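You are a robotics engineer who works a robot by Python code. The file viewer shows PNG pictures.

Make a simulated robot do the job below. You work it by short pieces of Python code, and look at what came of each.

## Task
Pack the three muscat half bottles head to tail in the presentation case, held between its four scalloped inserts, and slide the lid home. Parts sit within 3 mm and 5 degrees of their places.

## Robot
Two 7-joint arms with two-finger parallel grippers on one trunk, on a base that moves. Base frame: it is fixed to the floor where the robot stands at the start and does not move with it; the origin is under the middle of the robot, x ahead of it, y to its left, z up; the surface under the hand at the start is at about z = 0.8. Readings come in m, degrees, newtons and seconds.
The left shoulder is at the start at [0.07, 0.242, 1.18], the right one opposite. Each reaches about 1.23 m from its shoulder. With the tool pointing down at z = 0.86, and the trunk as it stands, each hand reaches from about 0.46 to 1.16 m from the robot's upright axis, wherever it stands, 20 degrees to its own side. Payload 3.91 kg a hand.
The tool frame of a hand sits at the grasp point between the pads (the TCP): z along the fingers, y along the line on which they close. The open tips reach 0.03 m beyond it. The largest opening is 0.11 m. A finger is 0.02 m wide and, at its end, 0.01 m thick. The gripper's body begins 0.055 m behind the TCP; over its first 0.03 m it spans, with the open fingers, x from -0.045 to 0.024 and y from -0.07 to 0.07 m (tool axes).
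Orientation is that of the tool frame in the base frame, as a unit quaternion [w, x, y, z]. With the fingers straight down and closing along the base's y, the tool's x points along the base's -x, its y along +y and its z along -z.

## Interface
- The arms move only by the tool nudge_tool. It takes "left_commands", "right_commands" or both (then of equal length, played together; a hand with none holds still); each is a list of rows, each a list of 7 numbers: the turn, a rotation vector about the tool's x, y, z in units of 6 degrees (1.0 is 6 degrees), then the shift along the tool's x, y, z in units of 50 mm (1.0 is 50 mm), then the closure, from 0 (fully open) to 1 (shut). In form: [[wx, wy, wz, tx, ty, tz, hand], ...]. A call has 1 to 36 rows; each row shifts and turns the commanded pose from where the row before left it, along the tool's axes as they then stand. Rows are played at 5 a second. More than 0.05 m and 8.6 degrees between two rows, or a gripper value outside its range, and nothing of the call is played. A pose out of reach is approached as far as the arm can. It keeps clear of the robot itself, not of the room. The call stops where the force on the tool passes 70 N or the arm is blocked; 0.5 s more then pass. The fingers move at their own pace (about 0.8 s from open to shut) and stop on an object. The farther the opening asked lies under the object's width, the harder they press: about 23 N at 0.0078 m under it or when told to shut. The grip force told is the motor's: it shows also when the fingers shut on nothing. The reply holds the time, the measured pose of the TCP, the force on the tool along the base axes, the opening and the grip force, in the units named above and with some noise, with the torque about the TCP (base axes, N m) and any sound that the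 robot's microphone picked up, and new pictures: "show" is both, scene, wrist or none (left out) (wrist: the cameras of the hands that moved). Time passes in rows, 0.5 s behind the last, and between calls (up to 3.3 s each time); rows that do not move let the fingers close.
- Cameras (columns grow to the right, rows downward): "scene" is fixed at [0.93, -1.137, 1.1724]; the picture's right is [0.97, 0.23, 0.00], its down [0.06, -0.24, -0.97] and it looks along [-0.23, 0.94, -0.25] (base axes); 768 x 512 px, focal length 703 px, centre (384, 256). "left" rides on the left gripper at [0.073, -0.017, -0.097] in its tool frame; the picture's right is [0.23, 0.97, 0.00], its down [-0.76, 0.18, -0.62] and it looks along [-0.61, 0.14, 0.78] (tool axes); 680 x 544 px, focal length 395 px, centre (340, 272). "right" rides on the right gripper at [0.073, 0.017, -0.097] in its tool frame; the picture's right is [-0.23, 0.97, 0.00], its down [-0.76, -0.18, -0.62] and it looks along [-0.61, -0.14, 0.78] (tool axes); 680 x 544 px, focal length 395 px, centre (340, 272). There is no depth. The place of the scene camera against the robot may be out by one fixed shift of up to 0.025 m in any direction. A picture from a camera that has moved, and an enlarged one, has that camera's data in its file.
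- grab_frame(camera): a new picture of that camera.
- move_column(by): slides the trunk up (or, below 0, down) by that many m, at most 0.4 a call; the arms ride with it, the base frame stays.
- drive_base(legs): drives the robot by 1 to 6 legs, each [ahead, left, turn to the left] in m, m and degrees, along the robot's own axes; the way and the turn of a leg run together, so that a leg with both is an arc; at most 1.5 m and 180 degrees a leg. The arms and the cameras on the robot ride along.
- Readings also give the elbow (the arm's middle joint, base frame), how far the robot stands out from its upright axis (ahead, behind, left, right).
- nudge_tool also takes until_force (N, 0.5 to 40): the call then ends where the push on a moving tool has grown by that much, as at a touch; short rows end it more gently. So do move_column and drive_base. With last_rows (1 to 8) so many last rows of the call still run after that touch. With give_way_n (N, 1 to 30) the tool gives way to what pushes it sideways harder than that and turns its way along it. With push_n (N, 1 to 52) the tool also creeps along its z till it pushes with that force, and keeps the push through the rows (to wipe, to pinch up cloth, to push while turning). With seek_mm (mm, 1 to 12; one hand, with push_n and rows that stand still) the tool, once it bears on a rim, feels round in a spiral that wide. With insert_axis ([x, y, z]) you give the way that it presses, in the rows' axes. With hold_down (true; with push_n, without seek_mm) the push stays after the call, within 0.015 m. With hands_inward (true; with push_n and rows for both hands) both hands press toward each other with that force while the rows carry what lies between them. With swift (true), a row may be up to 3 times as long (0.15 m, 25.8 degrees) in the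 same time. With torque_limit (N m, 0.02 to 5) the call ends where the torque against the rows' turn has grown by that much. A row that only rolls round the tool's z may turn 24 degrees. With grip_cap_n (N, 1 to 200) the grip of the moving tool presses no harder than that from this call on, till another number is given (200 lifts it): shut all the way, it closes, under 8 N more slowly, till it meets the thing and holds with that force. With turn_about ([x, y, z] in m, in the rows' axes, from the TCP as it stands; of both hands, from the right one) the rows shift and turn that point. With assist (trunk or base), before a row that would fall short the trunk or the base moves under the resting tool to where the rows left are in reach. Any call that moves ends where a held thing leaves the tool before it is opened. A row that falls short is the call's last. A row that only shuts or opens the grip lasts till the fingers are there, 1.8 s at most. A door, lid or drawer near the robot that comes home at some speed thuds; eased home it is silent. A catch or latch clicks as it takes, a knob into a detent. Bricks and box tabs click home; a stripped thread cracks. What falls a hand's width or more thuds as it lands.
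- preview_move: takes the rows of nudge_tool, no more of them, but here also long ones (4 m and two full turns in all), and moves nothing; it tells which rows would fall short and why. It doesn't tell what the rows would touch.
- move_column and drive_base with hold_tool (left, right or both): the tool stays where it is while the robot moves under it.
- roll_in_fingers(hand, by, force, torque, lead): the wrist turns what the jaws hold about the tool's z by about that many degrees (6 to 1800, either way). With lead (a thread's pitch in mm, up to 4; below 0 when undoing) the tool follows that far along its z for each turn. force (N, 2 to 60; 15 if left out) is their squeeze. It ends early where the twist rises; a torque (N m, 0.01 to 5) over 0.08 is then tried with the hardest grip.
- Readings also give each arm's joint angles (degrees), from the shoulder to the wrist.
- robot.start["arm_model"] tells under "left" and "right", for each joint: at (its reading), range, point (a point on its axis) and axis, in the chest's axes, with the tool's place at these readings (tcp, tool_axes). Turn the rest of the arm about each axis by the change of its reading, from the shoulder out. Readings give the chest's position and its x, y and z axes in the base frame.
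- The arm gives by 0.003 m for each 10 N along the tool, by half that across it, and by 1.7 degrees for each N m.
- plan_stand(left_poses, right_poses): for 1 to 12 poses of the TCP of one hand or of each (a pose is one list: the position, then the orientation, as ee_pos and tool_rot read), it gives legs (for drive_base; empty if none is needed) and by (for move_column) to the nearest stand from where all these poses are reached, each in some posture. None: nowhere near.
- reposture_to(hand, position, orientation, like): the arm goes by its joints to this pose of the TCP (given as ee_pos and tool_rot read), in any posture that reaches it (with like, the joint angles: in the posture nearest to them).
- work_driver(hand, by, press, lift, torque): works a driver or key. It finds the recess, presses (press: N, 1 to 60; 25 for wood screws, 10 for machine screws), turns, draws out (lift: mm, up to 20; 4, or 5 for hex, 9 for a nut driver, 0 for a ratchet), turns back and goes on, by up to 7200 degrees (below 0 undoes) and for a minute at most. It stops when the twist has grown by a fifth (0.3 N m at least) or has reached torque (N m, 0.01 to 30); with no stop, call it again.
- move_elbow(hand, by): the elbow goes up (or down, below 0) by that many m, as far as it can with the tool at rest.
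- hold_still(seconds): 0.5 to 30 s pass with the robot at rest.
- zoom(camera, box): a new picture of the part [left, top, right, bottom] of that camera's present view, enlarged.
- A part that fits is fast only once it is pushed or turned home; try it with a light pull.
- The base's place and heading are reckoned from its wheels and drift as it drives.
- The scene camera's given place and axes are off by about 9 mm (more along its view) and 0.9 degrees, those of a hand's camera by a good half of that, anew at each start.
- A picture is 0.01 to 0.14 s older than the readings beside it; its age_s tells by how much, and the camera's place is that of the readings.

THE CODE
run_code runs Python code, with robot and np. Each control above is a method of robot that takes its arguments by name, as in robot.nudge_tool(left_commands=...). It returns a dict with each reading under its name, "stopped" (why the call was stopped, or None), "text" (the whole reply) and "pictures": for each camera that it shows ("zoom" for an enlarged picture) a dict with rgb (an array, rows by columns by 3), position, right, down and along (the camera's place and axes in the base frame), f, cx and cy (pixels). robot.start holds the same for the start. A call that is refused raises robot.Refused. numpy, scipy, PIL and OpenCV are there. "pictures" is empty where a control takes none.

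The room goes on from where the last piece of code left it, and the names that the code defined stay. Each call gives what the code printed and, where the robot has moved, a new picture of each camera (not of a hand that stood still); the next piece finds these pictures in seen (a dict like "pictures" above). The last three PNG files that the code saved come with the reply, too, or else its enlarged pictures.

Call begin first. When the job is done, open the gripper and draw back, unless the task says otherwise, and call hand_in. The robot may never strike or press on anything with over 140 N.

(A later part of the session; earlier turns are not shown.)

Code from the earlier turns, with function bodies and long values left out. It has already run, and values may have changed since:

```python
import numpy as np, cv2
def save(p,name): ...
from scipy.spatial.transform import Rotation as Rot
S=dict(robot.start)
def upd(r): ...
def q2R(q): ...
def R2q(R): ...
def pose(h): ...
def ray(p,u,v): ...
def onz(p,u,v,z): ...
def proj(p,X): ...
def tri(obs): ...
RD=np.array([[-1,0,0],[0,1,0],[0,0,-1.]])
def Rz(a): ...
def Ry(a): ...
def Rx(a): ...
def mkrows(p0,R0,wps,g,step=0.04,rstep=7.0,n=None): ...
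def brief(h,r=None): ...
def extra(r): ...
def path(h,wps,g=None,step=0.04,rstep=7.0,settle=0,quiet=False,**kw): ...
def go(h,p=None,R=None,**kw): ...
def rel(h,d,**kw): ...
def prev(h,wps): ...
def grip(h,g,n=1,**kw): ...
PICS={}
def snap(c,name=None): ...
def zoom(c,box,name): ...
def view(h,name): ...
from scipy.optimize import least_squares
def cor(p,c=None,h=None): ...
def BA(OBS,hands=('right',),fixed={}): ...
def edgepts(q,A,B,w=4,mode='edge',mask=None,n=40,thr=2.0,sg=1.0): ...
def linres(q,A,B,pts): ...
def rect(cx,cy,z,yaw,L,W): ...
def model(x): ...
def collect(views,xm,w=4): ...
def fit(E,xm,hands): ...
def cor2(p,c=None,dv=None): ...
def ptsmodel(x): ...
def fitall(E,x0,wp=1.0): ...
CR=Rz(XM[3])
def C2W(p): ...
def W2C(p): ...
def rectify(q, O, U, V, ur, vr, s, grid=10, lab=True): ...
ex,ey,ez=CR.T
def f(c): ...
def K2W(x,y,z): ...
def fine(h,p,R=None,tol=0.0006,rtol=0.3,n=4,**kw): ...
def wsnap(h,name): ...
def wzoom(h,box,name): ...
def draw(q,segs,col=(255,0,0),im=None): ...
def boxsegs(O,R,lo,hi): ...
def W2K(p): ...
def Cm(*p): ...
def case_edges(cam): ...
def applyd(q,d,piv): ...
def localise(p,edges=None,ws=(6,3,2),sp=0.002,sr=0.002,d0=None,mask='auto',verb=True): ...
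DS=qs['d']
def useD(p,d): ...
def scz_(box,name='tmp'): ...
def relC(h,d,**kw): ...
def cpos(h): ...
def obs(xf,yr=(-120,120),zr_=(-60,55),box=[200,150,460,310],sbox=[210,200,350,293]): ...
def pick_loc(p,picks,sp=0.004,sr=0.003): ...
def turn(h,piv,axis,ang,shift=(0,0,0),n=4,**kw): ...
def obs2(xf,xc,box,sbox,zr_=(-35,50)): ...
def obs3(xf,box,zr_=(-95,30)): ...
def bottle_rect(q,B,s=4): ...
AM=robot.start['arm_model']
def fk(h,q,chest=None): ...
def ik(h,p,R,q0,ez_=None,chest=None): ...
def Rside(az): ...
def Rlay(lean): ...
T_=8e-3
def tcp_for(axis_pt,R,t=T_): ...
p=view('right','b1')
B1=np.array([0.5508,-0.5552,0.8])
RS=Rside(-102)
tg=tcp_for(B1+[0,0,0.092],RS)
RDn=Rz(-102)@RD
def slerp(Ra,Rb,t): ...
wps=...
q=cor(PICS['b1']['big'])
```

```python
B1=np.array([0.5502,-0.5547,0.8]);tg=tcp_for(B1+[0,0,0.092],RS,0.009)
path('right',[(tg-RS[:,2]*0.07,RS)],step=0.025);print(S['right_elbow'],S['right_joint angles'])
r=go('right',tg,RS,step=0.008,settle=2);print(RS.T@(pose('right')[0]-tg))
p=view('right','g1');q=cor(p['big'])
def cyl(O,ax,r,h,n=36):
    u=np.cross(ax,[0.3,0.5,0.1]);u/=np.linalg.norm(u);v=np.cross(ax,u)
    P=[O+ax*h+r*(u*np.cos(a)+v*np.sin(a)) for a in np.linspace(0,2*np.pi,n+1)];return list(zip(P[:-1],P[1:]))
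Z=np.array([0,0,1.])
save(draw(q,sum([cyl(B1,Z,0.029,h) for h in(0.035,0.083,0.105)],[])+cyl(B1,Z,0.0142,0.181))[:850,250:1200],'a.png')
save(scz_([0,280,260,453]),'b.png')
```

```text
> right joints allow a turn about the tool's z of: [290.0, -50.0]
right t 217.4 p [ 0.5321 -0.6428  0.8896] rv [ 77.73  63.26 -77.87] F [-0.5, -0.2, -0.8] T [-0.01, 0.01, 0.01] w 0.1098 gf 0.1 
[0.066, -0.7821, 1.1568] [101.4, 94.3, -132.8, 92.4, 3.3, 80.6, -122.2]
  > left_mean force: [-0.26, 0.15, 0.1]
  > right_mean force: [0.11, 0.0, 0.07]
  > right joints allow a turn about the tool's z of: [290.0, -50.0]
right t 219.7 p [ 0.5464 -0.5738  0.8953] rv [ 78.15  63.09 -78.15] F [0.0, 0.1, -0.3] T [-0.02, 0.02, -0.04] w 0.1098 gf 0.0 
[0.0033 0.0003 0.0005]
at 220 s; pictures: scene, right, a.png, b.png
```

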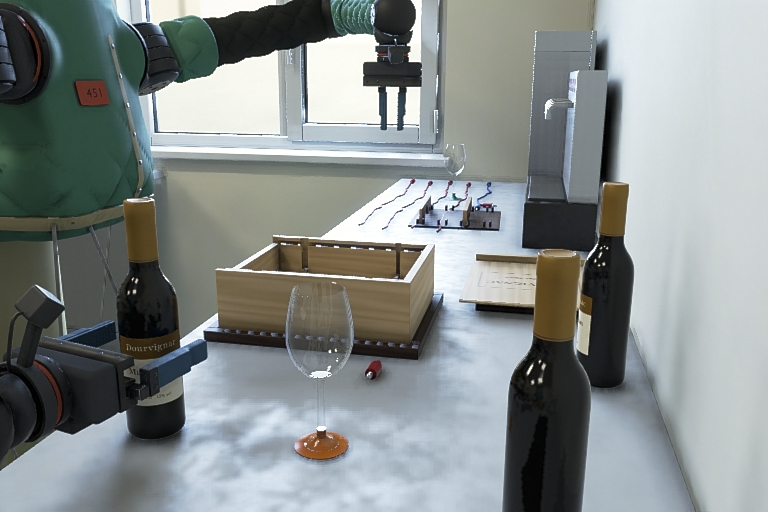

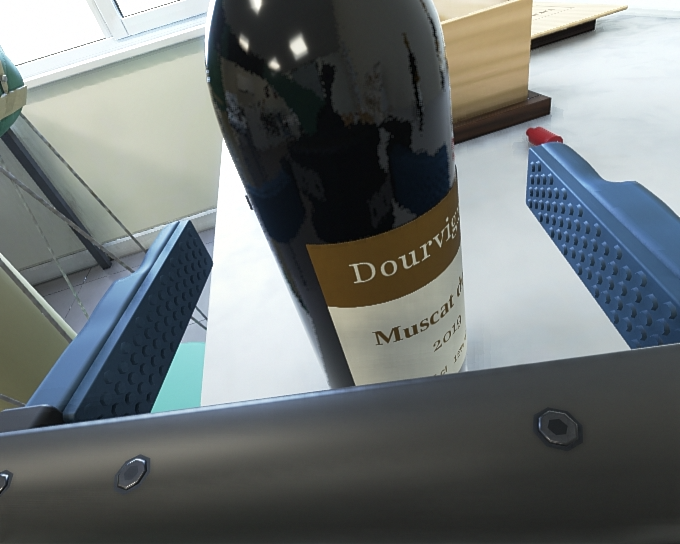

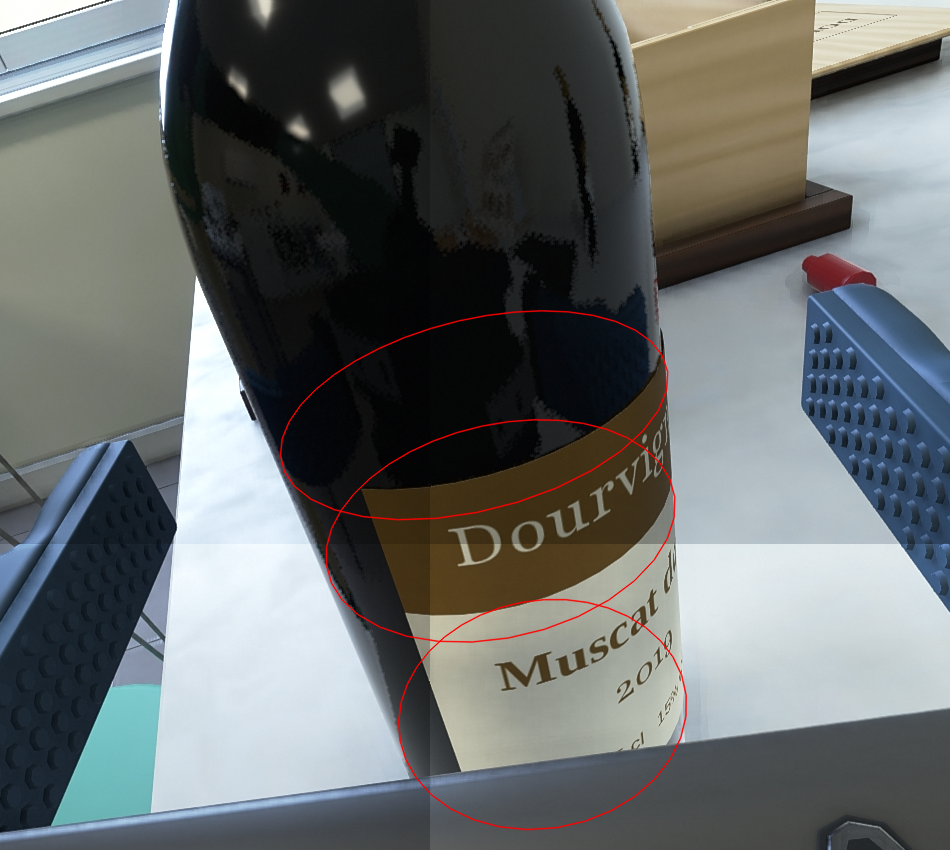

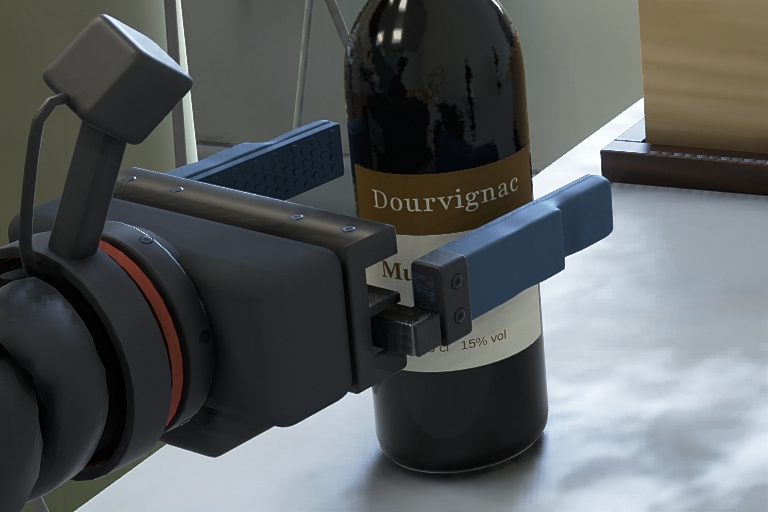

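```python
grip('right',0.42,n=2)
grip('right',1.0,n=5,grip_cap_n=200)
GB=pose('right')
rel('right',[0,0,0.015],step=0.004)
r=upd(robot.hold_still(seconds=2));extra(r);brief('right')
p=wsnap('right','g2')
```

```text
> left_mean force: [-0.07, 0.15, 0.04]
  > right_mean force: [0.09, -0.11, 0.09]
  > right joints allow a turn about the tool's z of: [290.0, -50.0]
right t 221.2 p [ 0.5462 -0.5742  0.8954] rv [ 78.39  63.45 -78.25] F [0.1, -0.3, -0.8] T [0.01, 0.03, 0.01] w 0.0638 gf 0.1 
  > left_mean force: [0.26, -0.02, -0.06]
  > right_mean force: [0.2, -0.91, 2.36]
  > right joints allow a turn about the tool's z of: [290.0, -50.0]
right t 222.8 p [ 0.5469 -0.5742  0.8946] rv [ 78.23  63.72 -78.23] F [1.5, -1.4, 3.6] T [0.1, 0.02, 0.01] w 0.0571 gf 23.3 
  > right joints allow a turn about the tool's z of: [290.0, -50.0]
right t 224.1 p [ 0.545  -0.5719  0.9087] rv [ 78.12  63.06 -78.26] F [0.5, -0.3, -6.9] T [-0.11, 0.03, 0.02] w 0.0571 gf 22.6 
  > left_mean force: [-0.08, 0.1, 0.05]
  > right_mean force: [-0.09, -0.02, -6.92]
right t 226.1 p [ 0.5455 -0.5748  0.9095] rv [ 78.15  63.23 -78.29] F [-0.3, -0.4, -6.6] T [-0.14, 0.01, -0.01] w 0.0571 gf 23.0
at 226 s; pictures: scene, right
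```

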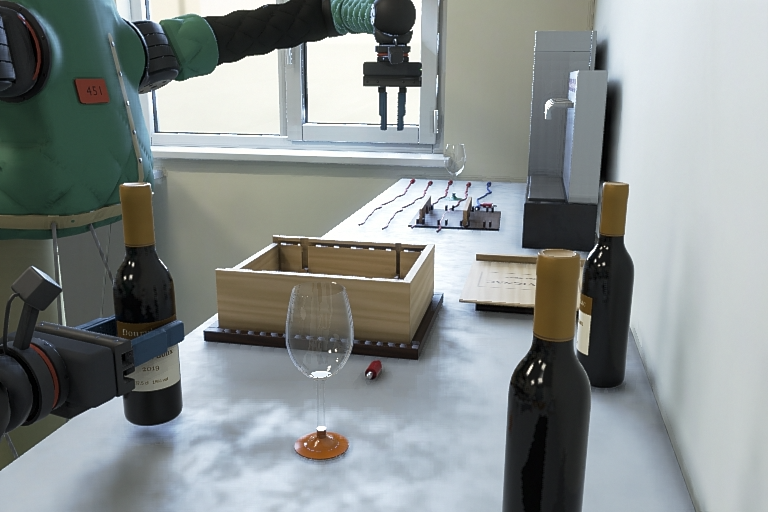

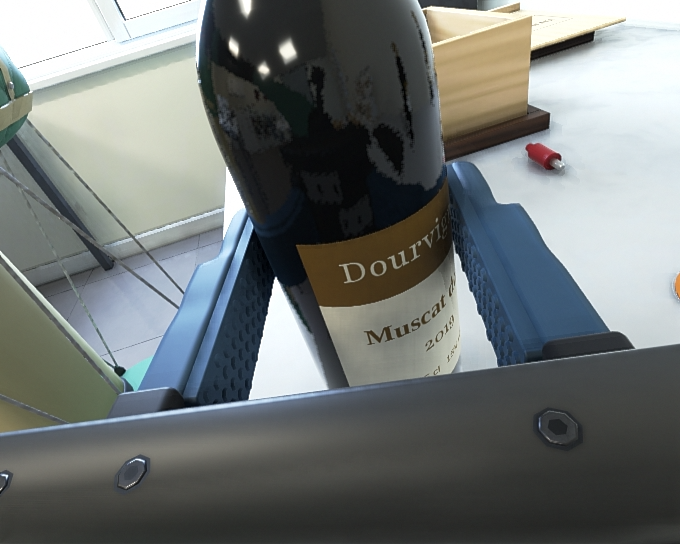

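```python
def wrench(h,n=6):
    T=[];F=[]
    for i in range(n):
        r=upd(robot.hold_still(seconds=0.5));T.append(S[h+'_wrist_torque']);F.append(S[h+'_wrist_force'])
    R=pose(h)[1];F=np.mean(F,0);T=np.mean(T,0);print('Ftool',(R.T@F).round(2),'Ttool',(R.T@T).round(3));return F,T
def axpt(h,t=0.009): p,R=pose(h);return p+R[:,2]*(0.029-t)
def slip(h,ref,roi=(200,330,300,450)):
    p=wsnap(h,'tmp');a,b,c_,d=roi
    A=cv2.cvtColor(PICS[ref]['rgb'],cv2.COLOR_RGB2GRAY);B=cv2.cvtColor(p['rgb'],cv2.COLOR_RGB2GRAY)
    res=cv2.matchTemplate(B[a-25:b+25,c_-25:d+25],A[a:b,c_:d],cv2.TM_CCOEFF_NORMED);_,mx,_,loc=cv2.minMaxLoc(res);print('slip px',loc[0]-25,loc[1]-25,round(mx,2))
rel('right',[0,0,0.01])
ax=pose('right')[1][:,1]
for k in range(3):
    R=pose('right')[1]
    turn('right',axpt('right'),ax,-30 if (Rot.from_rotvec(-ax*0.1).apply(R[:,2])[2]<R[2,2]) else 30,n=8,quiet=True)
    wrench('right',4);slip('right','g2',(250,370,335,440));print(pose('right')[1][:,2],S['right_gripper_width'],S['right_joint angles'])
```

```text
> right joints allow a turn about the tool's z of: [290.0, -50.0]
right t 226.8 p [ 0.5474 -0.5738  0.9196] rv [ 78.06  63.16 -78.06] F [0.7, 0.3, -7.0] T [-0.14, 0.02, 0.01] w 0.0571 gf 23.1 
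Ftool [-5.91 -0.45  3.22] Ttool [-0.011 -0.126 -0.004]
slip px 0 0 0.97
[ 0.1838  0.8497 -0.4942] 0.0571 [95.9, 98.6, -112.1, 108.2, -32.2, 62.8, -92.9]
Ftool [-3.76 -0.02  6.64] Ttool [-0.    -0.068 -0.009]
slip px 0 0 0.93
[ 0.1071  0.4948 -0.8624] 0.0571 [93.3, 97.1, -101.6, 115.8, -66.6, 67.9, -65.8]
Ftool [ 0.28 -0.04  7.17] Ttool [-0.001  0.021 -0.002]
slip px 0 0 0.93
[ 0.0013 -0.0016 -1.    ] 0.0571 [91.4, 90.8, -96.9, 122.5, -93.3, 85.0, -45.9]
at 239 s; pictures: scene, right
```

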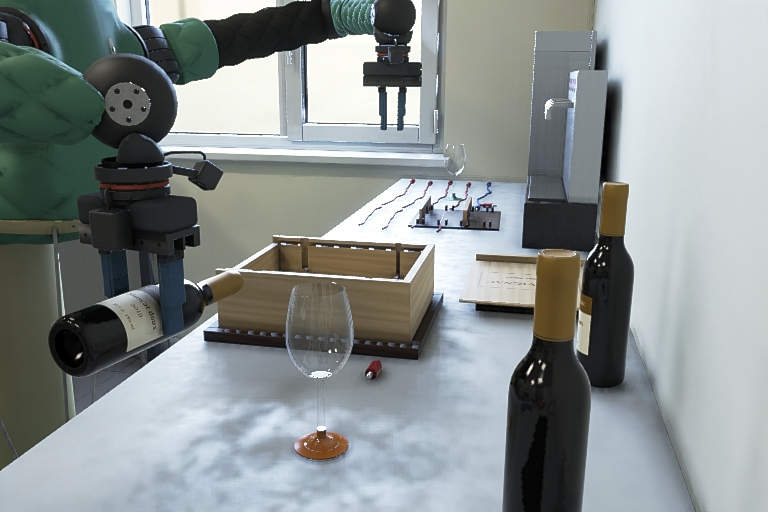

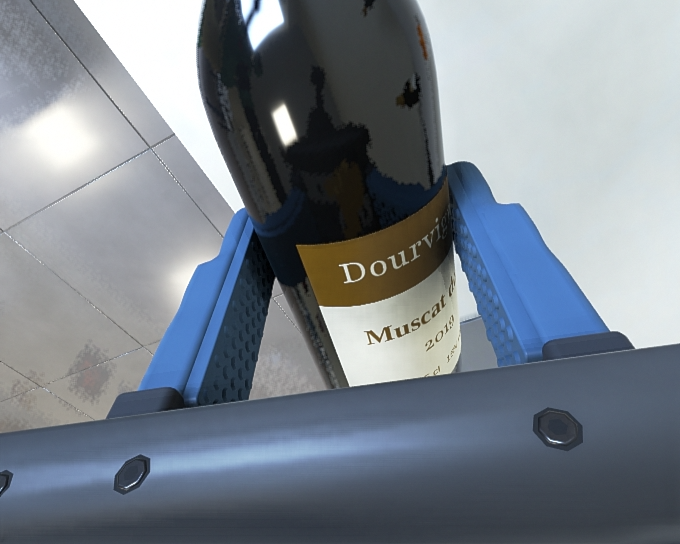

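```python
RL=Rlay(47);HG=94.0
A0=axpt('right');Rn=pose('right')[1]
def apath(h,lst,t=0.009,n=1,**kw):
    # way points given as (point on bottle axis, orientation)
    out=[];a0=axpt(h,t);R0=pose(h)[1]
    for a,R in lst:
        k=max(1,int(np.ceil(np.degrees(Rot.from_matrix(R0.T@R).magnitude())/12)))
        for i in range(1,k+1):
            Ri=slerp(R0,R,i/k);out.append((tcp_for(a0+(a-a0)*i/k,Ri,t),Ri))
        a0,R0=a,R
    return out
wps=apath('right',[(A0+[0,0,0.14],Rn),(Cm(-26,-100,130),Rlay(0)),(Cm(HG-120,-66,90),RL),(Cm(HG-120,-66,48),RL)])
prev('right',wps+[(tcp_for(Cm(HG-120,-66,-51),RL),RL)])
path('right',wps,step=0.025,rstep=6.1);print(S['right_elbow'],S['right_joint angles']);slip('right','g2',(250,370,335,440))
RLo=Rz(168)@Ry(-12)@RD
lw=[([0.74,0.12,1.14],Rz(130)@RD),([0.86,-0.05,1.14],RLo),([0.85,-0.25,1.06],RLo)]
prev('left',lw)
```

```text
every row is in reach
  > right joints allow a turn about the tool's z of: [90.0, -250.0]
right t 246.2 p [ 0.6064 -0.2424  0.9602] rv [   0.54  -71.17 -164.58] F [-0.3, -0.6, -7.9] T [0.09, 0.02, 0.0] w 0.0571 gf 23.1 
[0.5, -0.535, 1.3362] [112.4, 35.7, -126.8, 124.9, -94.1, 107.3, 82.9]
slip px 0 0 0.94
every row is in reach
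at 246 s; pictures: scene, right
```

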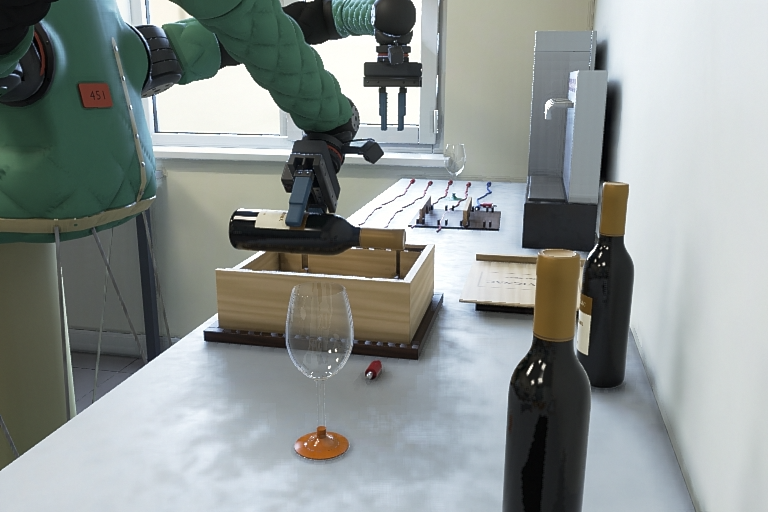

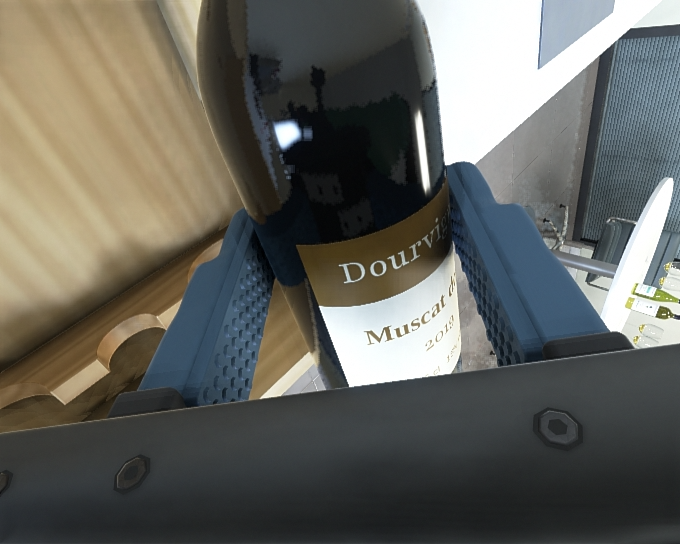

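```python
open_=grip('left',0)
RLo=Rz(168)@Ry(-4)@RD
lw=[([0.74,0.12,1.14],Rz(130)@RD),([0.84,-0.05,1.14],RLo),([0.81,-0.25,1.09],RLo)]
path('left',lw);print(S['left_elbow'],S['left_joint angles'])
p=view('left','p1');save(p['big'],'a.png')
zs=scz_([190,190,460,370]);zs0=robot.zoom(camera='scene',box=[190,190,460,370])['pictures']['zoom'];zs0['hand']='scene'
qs=localise(zs0,sp=0.005,sr=0.005,d0=DS,ws=(3,2));DS=qs['d']
save(rectify(qs,Cm(0,-66,0),ex,ez,(-140,140),(-10,100),5),'b.png')
```

```text
> left_mean force: [-0.05, -0.07, -0.06]
  > right_mean force: [0.21, -0.1, -7.16]
  > left joints allow a turn about the tool's z of: [150.0, -200.0]
left t 247.6 p [0.6229 0.2497 1.0803] rv [ 0.26  0.   93.08] F [0.4, -1.3, 0.5] T [0.03, -0.04, 0.01] w 0.1101 gf 0.0 
  > left joints allow a turn about the tool's z of: [230.0, -140.0]
left t 252.4 p [ 0.8045 -0.2519  1.0924] rv [  5.56  -0.51 167.39] F [0.6, -1.1, -0.4] T [-0.01, -0.02, 0.01] w 0.1101 gf 0.0 
[0.584, 0.194, 1.3568] [109.7, -1.5, -107.1, 70.9, -62.6, 82.7, 54.5]
loc 11 edges med 0.09942648847953264 d [ 0.8 -1.7  1.3] [-0.1   0.11  0.05]
at 253 s; pictures: scene, left, a.png, b.png
```

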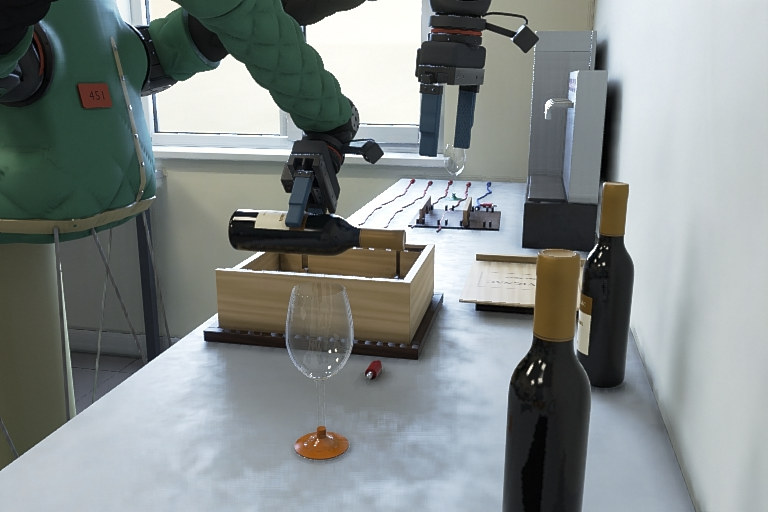

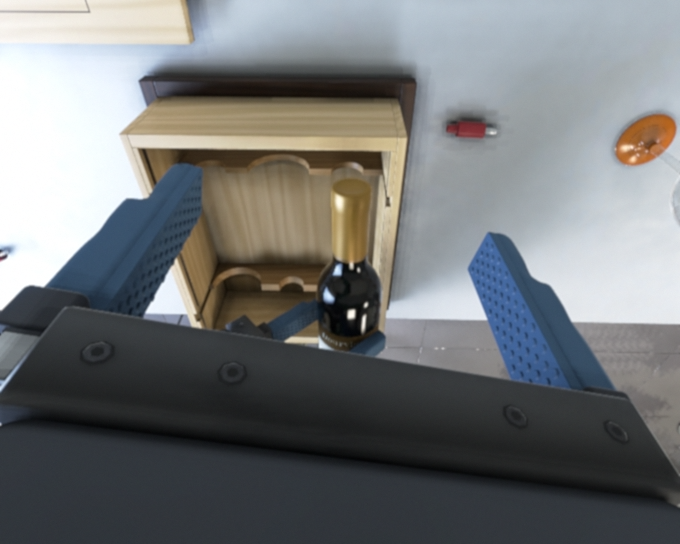

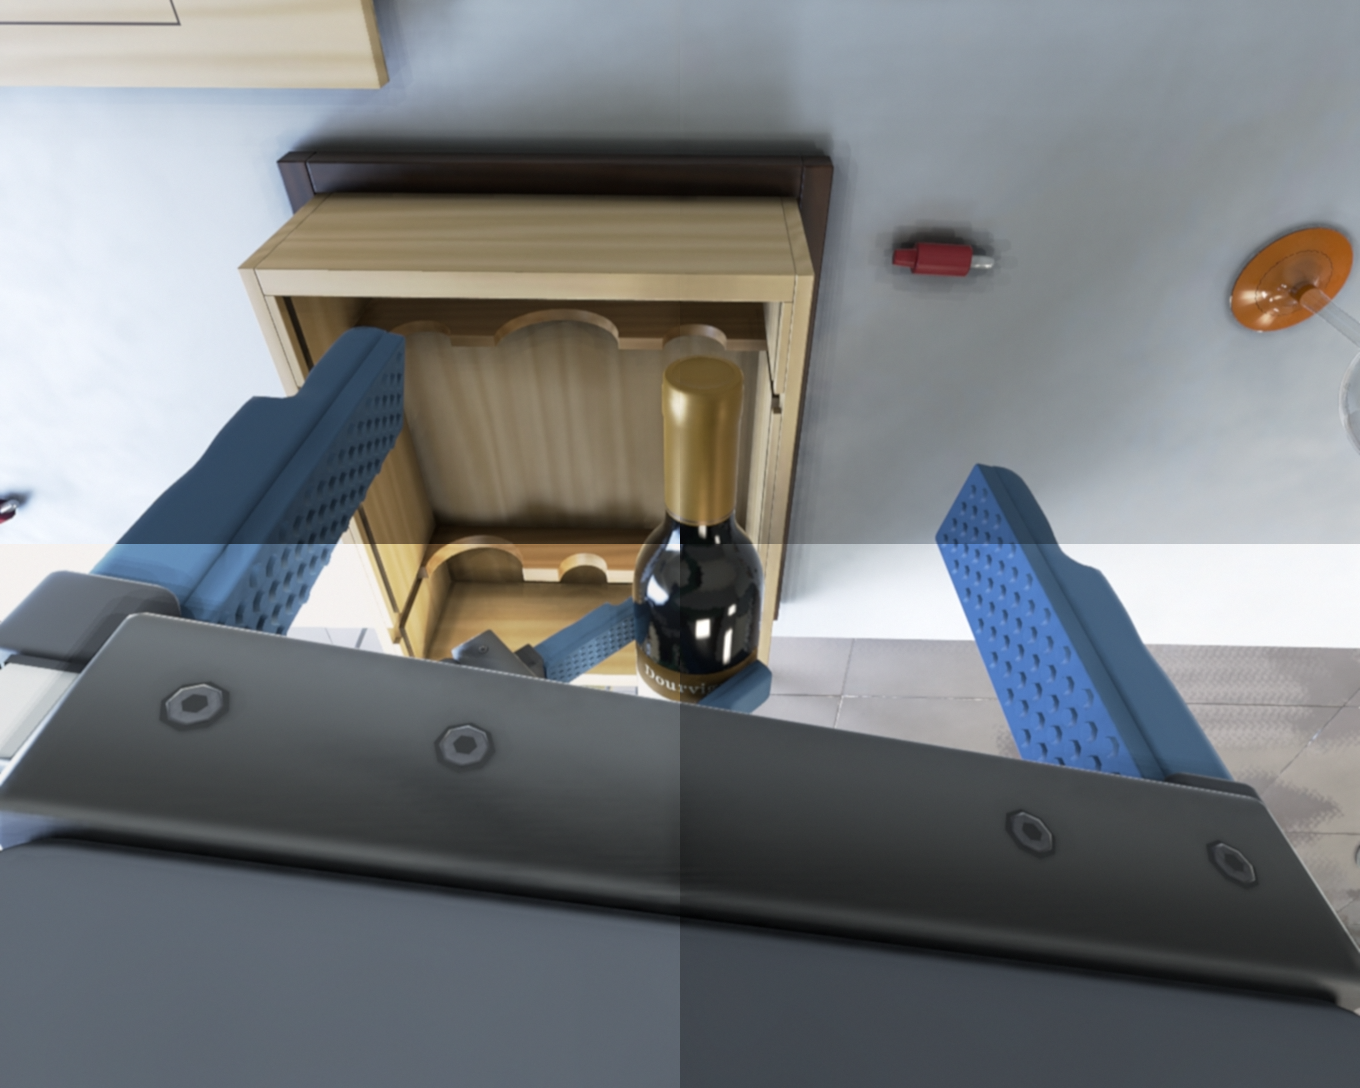

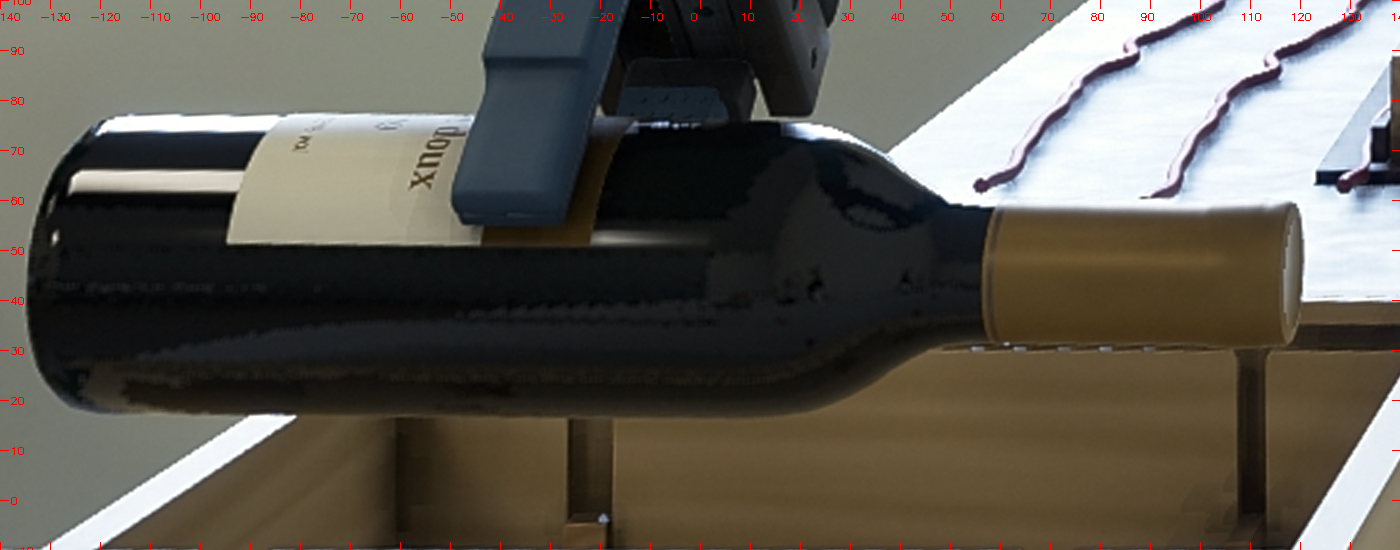

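```python
d0=pick_loc(PICS['p1']['big'],[((240,267),Cm(135.3,111.3,0)),((815,276),Cm(135.3,-111.3,0)),((524,568),Cm(-73.5,36,-51.3)),((619,337),Cm(81.5,-30,-51.3))])
q=localise(PICS['p1']['big'],ws=(3,2),d0=d0,sp=0.004,sr=0.003);DL=q['d']
save(draw(q,case_edges(q['position']))[150:720,220:900],'c.png')
def topv(h,D,box,z,xr=(-60,140),yr=(-115,-15),s=6):
    q=useD(wzoom(h,box,'t'),D);return rectify(q,Cm(0,0,z),ex,ey,xr,yr,s)
save(topv('left',DL,[270,160,440,360],46),'a.png')
print(W2C(q['position'])*1000,(W2C(axpt('right'))*1000))
```

```text
[-0.5  0.2 -0.7 -0.3  0.4 -0.2  1.2  0.3 -0.2 -0.2  0.4 -0.1 -0.   1. ] [-0.0008 -0.0007  0.0014 -0.0003 -0.0001  0.0029]
loc 14 edges med 0.20476276038852914 d [-1.2 -1.4 -0.4] [-0.05 -0.    0.  ]
[261.5857 -67.5765 293.1456] [-25.6371 -68.8863  47.3221]
at 253 s; pictures: c.png, a.png
```

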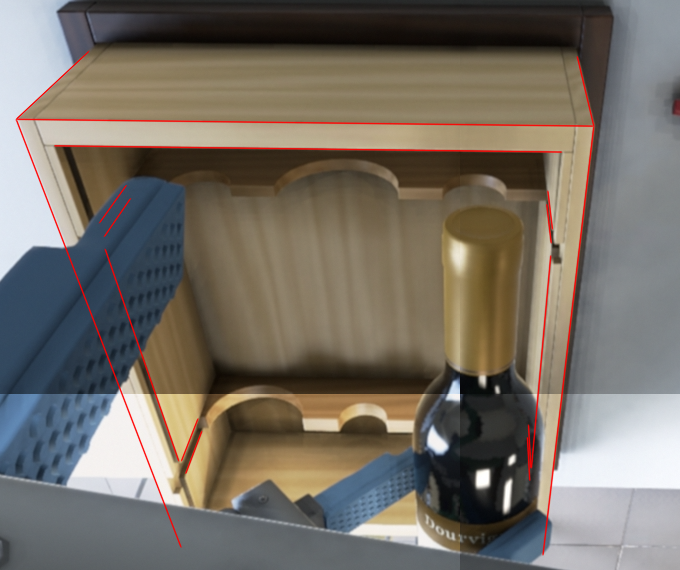

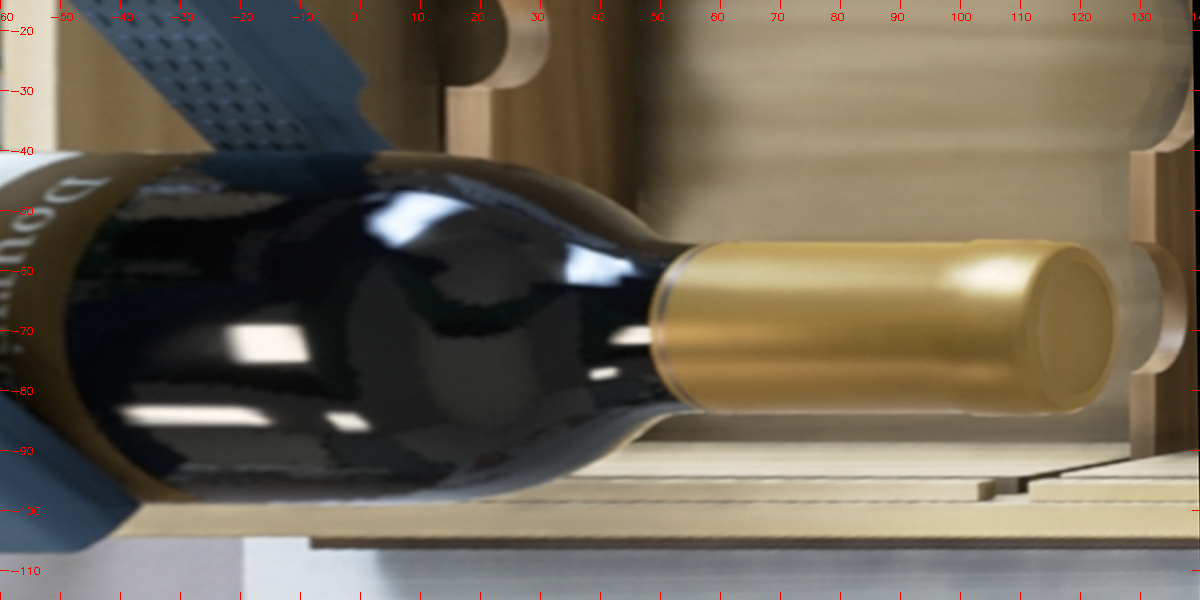

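```python
def adj(h,d=(0,0,0),rot=(0,0,0),piv=None,t=0.009,**kw):
    p,R=pose(h);piv=axpt(h,t) if piv is None else piv
    Q=Rot.from_rotvec(CR@np.radians(rot)).as_matrix()
    return go(h,piv+Q@(p-piv)+CR@np.array(d,float)*1e-3,Q@R,**kw)
adj('right',(0.5,4.0,-5),(-2,-0.6,0),step=0.002,rstep=1)
r=adj('right',(0,0,-30),step=0.004,until_force=4)
def both(zax,y=-66,box=[270,130,440,330],yr=(-115,-15)):
    qs=scz_([190,190,460,370]);a=rectify(qs,Cm(0,y,0),ex,ez,(-140,140),(-10,60),5)
    b=topv('left',DL,box,zax,(-140,140),yr,5);save(np.vstack([a,b]),'a.png')
both(11);print(W2C(axpt('right'))*1000)
```

```text
> right joints allow a turn about the tool's z of: [90.0, -250.0]
right t 254.7 p [ 0.6062 -0.2379  0.9539] rv [   1.44  -73.93 -163.48] F [0.1, 0.2, -7.2] T [0.1, 0.0, -0.05] w 0.0571 gf 22.9 
  > right joints allow a turn about the tool's z of: [90.0, -250.0]
right t 256.7 p [ 0.6062 -0.2387  0.9241] rv [   1.44  -73.93 -163.48] F [0.6, 0.1, -7.1] T [0.11, -0.04, 0.0] w 0.0571 gf 22.7 
[-25.8151 -63.2017  11.5867]
at 257 s; pictures: scene, right, a.png
```

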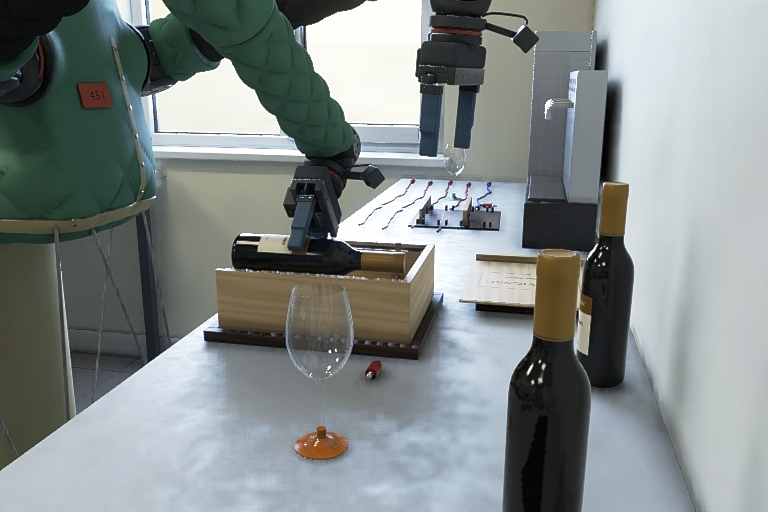

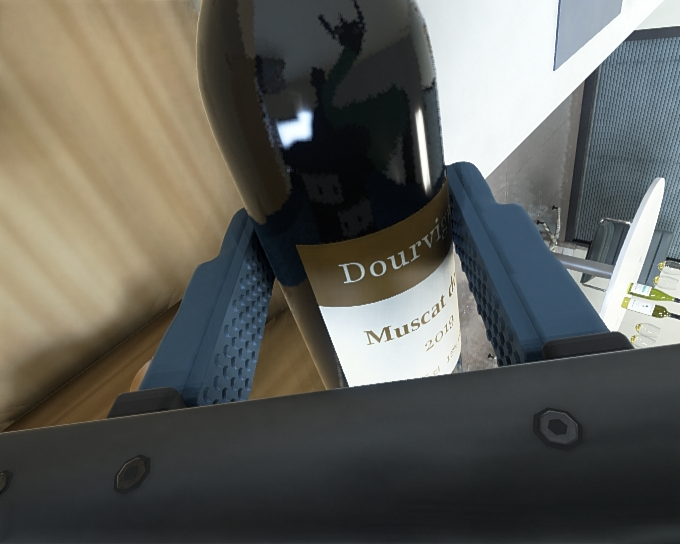

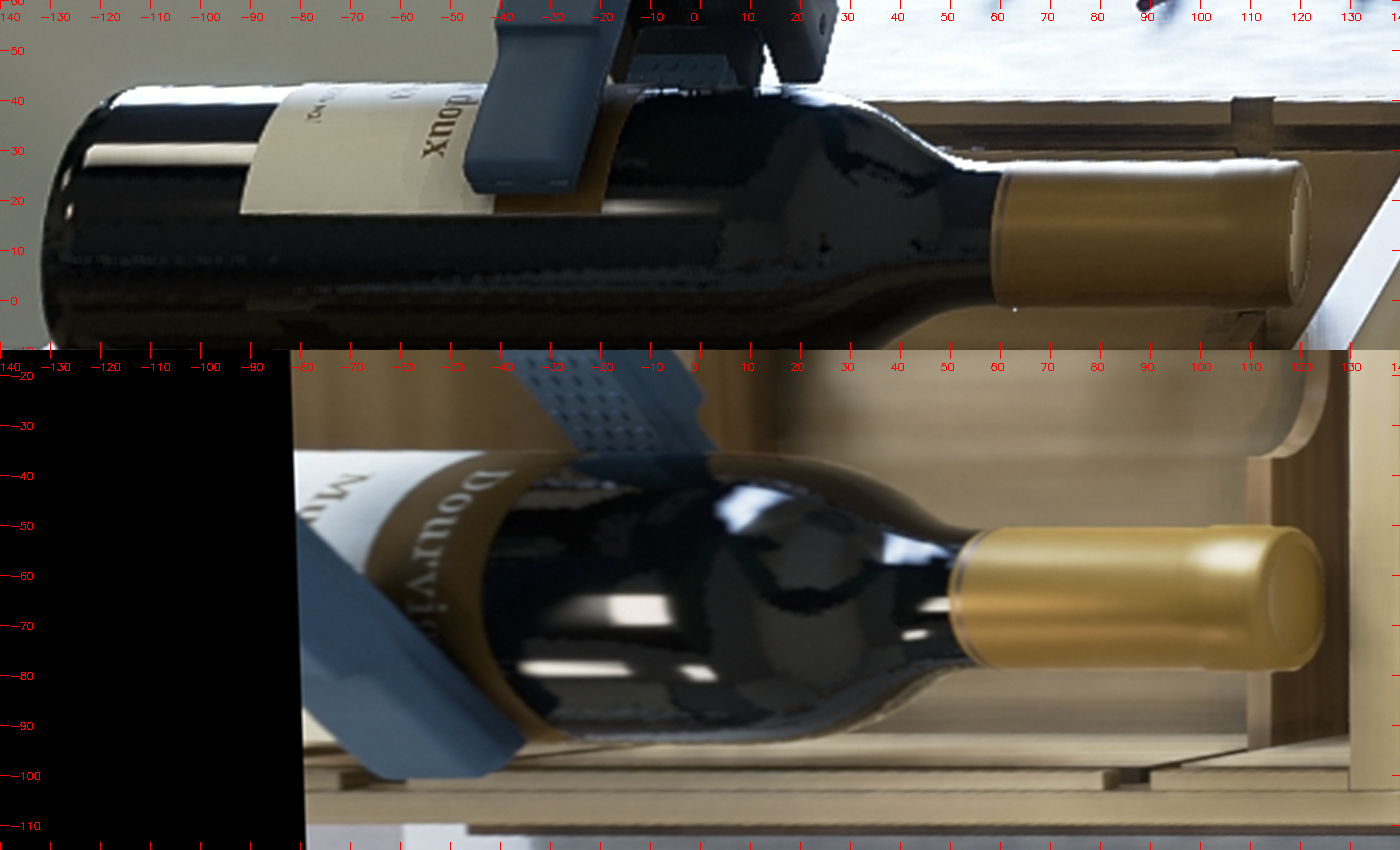

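```python
r=adj('right',(0,-1.0,-47),step=0.003,until_force=4)
save(topv('left',DL,[270,120,440,310],-33.5,(-140,140),(-115,15),5),'a.png');print(W2C(axpt('right'))*1000)
```

```text
> right joints allow a turn about the tool's z of: [80.0, -260.0]
right t 260.4 p [ 0.6071 -0.2412  0.877 ] rv [   1.44  -73.93 -163.48] F [1.3, 1.0, -6.8] T [0.07, 0.0, -0.01] w 0.0571 gf 22.9 
[-24.9548 -65.7157 -35.5133]
at 260 s; pictures: scene, right, a.png
```

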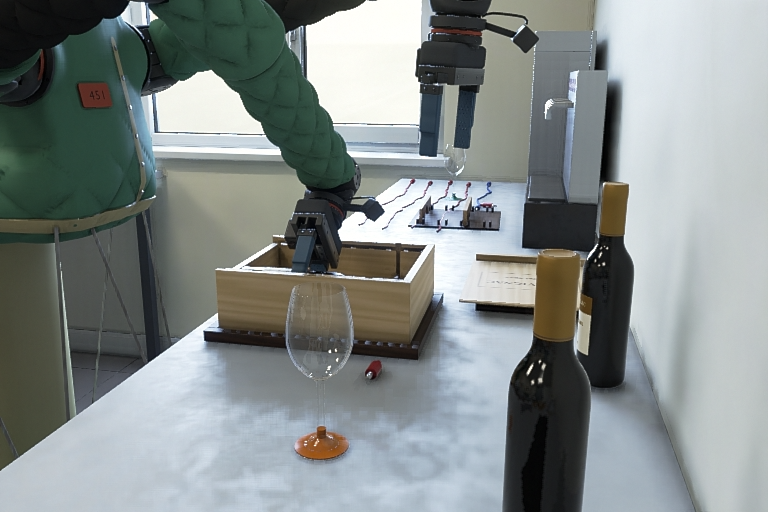

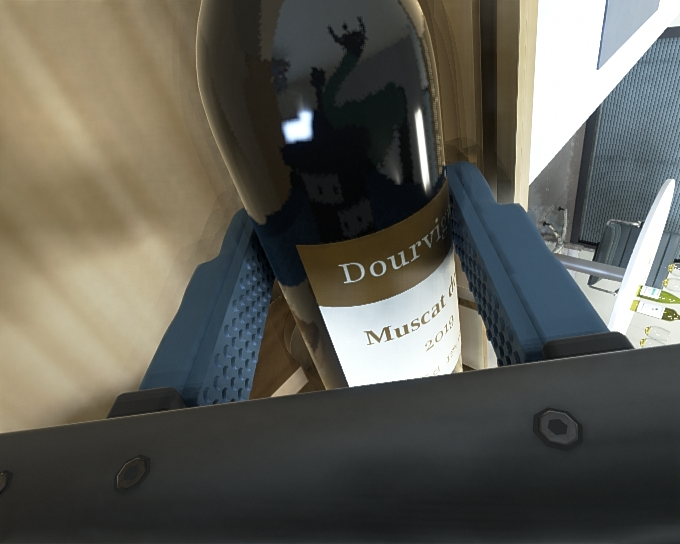

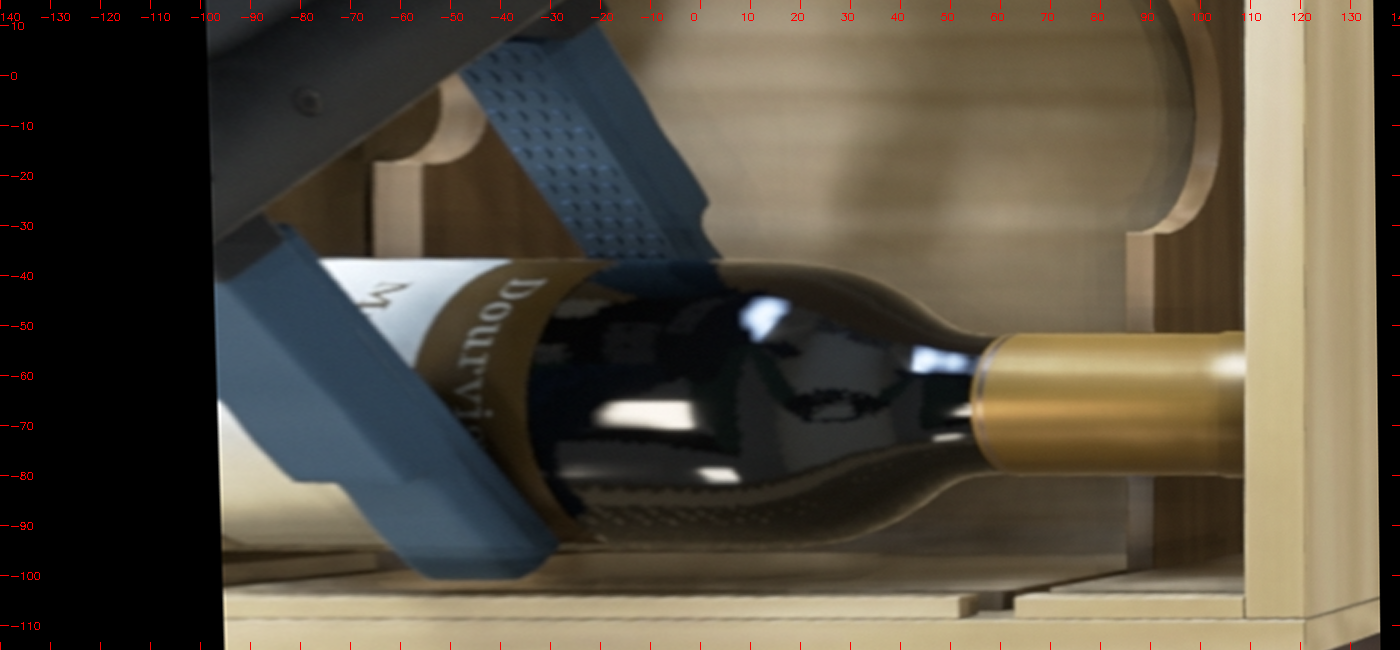

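```python
r=adj('right',(-0.3,0,-22),step=0.0015,until_force=6)
wrench('right',3);print(W2C(axpt('right'))*1000);slip('right','g2',(250,370,335,440))
save(topv('left',DL,[270,120,440,310],-51,(-140,140),(-115,15),5),'a.png')
```

```text
> right joints allow a turn about the tool's z of: [80.0, -260.0]
  > stopped in row 14 (right hand): the force on the tool changed by as much as was asked; the commanded pose now lies on the row's line, as far along as the tool got
right t 263.7 p [ 0.6073 -0.2387  0.8592] rv [   1.26  -73.89 -163.38] F [0.4, -0.1, -6.0] T [0.08, 0.03, -0.01] w 0.0571 gf 23.2 STOP:stopped in row 14 (right hand): the force on the tool changed by as much as was asked; the commanded pose now lies on the row's line, as far along as the tool got
Ftool [ 0.1  -4.84  4.44] Ttool [ 0.09  -0.007 -0.001]
[-24.7168 -63.3191 -53.2133]
slip px 0 0 0.94
at 265 s; pictures: scene, right, a.png
```

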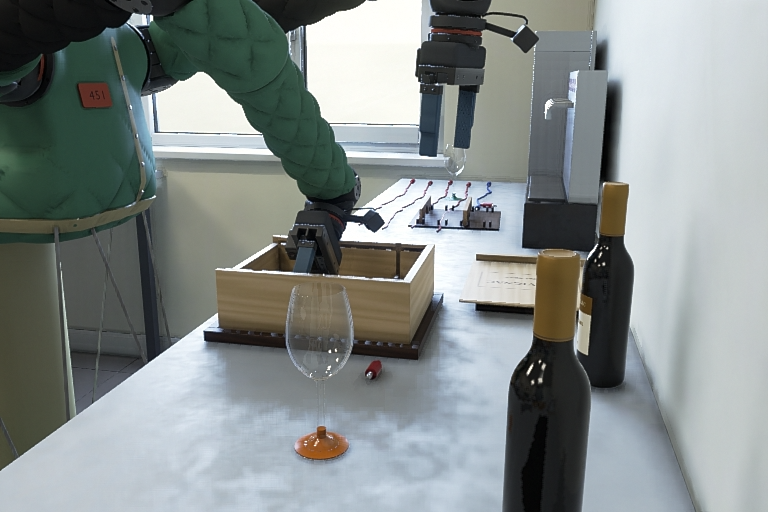

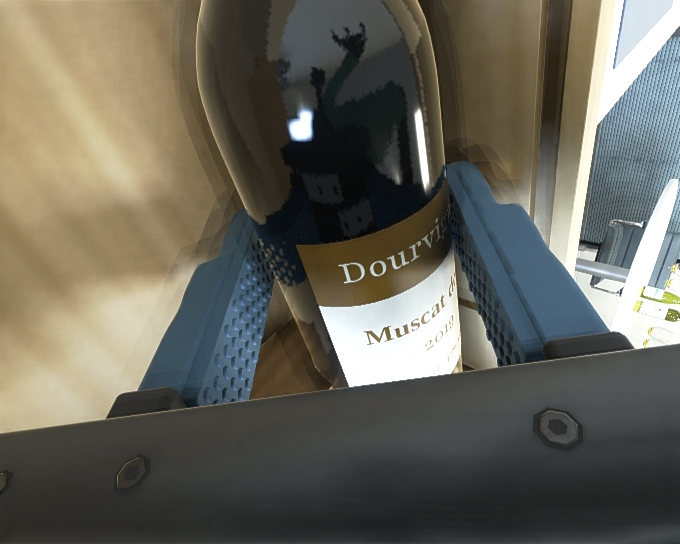

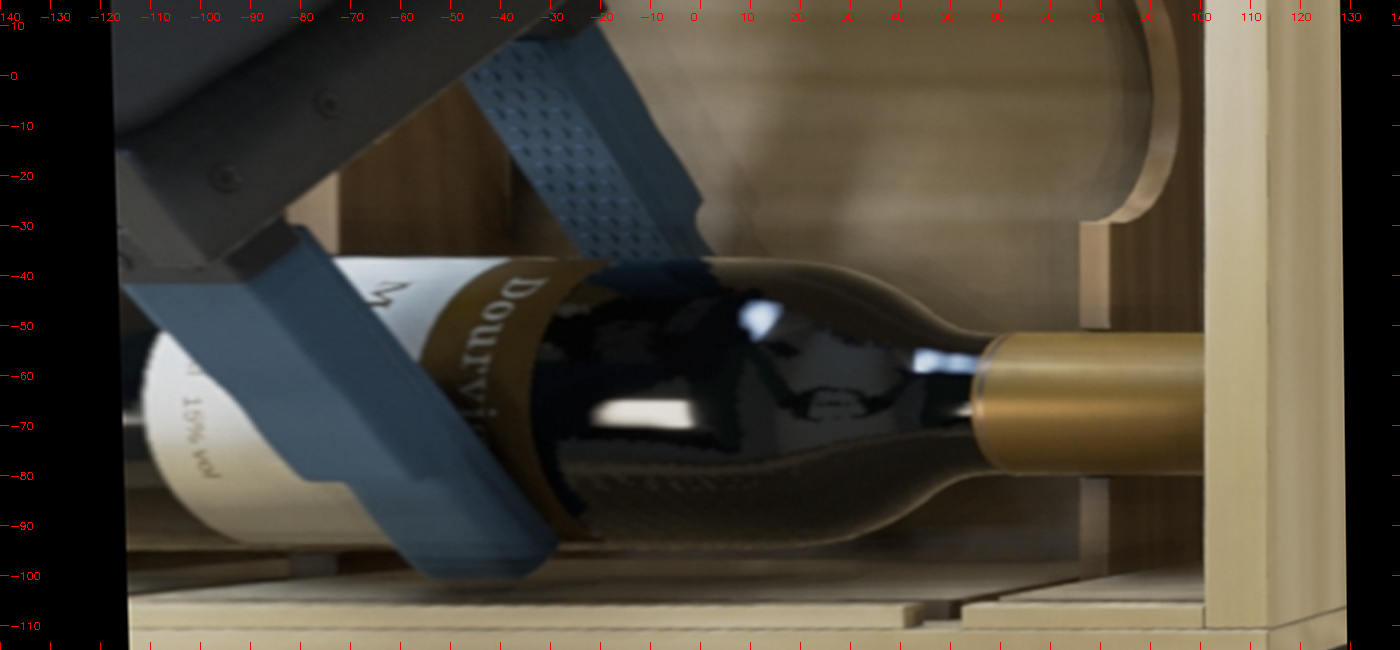

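```python
adj('right',(0,0,-0.8),step=0.001);wrench('right',2)
grip('right',1-0.0618/0.11,n=3);wrench('right',2)
R=pose('right')[1]
r=rel('right',-R[:,2]*0.02,step=0.002,until_force=3)
if not r['stopped']:
    r=rel('right',-R[:,2]*0.03+[0,0,0.004],step=0.004,until_force=3)
save(topv('left',DL,[270,120,440,310],-51,(-140,140),(-115,15),5),'a.png')
```

```text
> right joints allow a turn about the tool's z of: [80.0, -260.0]
right t 265.7 p [ 0.6078 -0.2385  0.8593] rv [   1.26  -74.08 -163.41] F [-0.7, -1.7, -5.3] T [0.1, 0.03, -0.03] w 0.0571 gf 22.9 
Ftool [-0.31 -2.96  3.98] Ttool [ 0.07  -0.027 -0.008]
  > left_mean force: [0.14, 0.49, -0.02]
  > right_mean force: [-0.23, 0.25, -0.16]
  > right joints allow a turn about the tool's z of: [80.0, -260.0]
right t 267.6 p [ 0.6077 -0.2384  0.8589] rv [   1.26  -73.89 -163.38] F [0.4, 0.8, 1.4] T [0.04, -0.02, 0.0] w 0.062 gf 0.0 
Ftool [-0.29 -0.2  -0.76] Ttool [ 0.045 -0.004  0.011]
  > right joints allow a turn about the tool's z of: [80.0, -260.0]
right t 271.0 p [ 0.6071 -0.223   0.872 ] rv [   1.26  -73.89 -163.38] F [0.1, -0.5, 0.2] T [-0.01, 0.02, -0.01] w 0.0621 gf 0.1 
  > right joints allow a turn about the tool's z of: [80.0, -260.0]
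right t 273.1 p [ 0.6072 -0.2008  0.8961] rv [   1.26  -73.89 -163.38] F [0.7, -0.1, -0.3] T [0.0, -0.03, -0.04] w 0.0621 gf 0.1
at 273 s; pictures: scene, right, a.png
```

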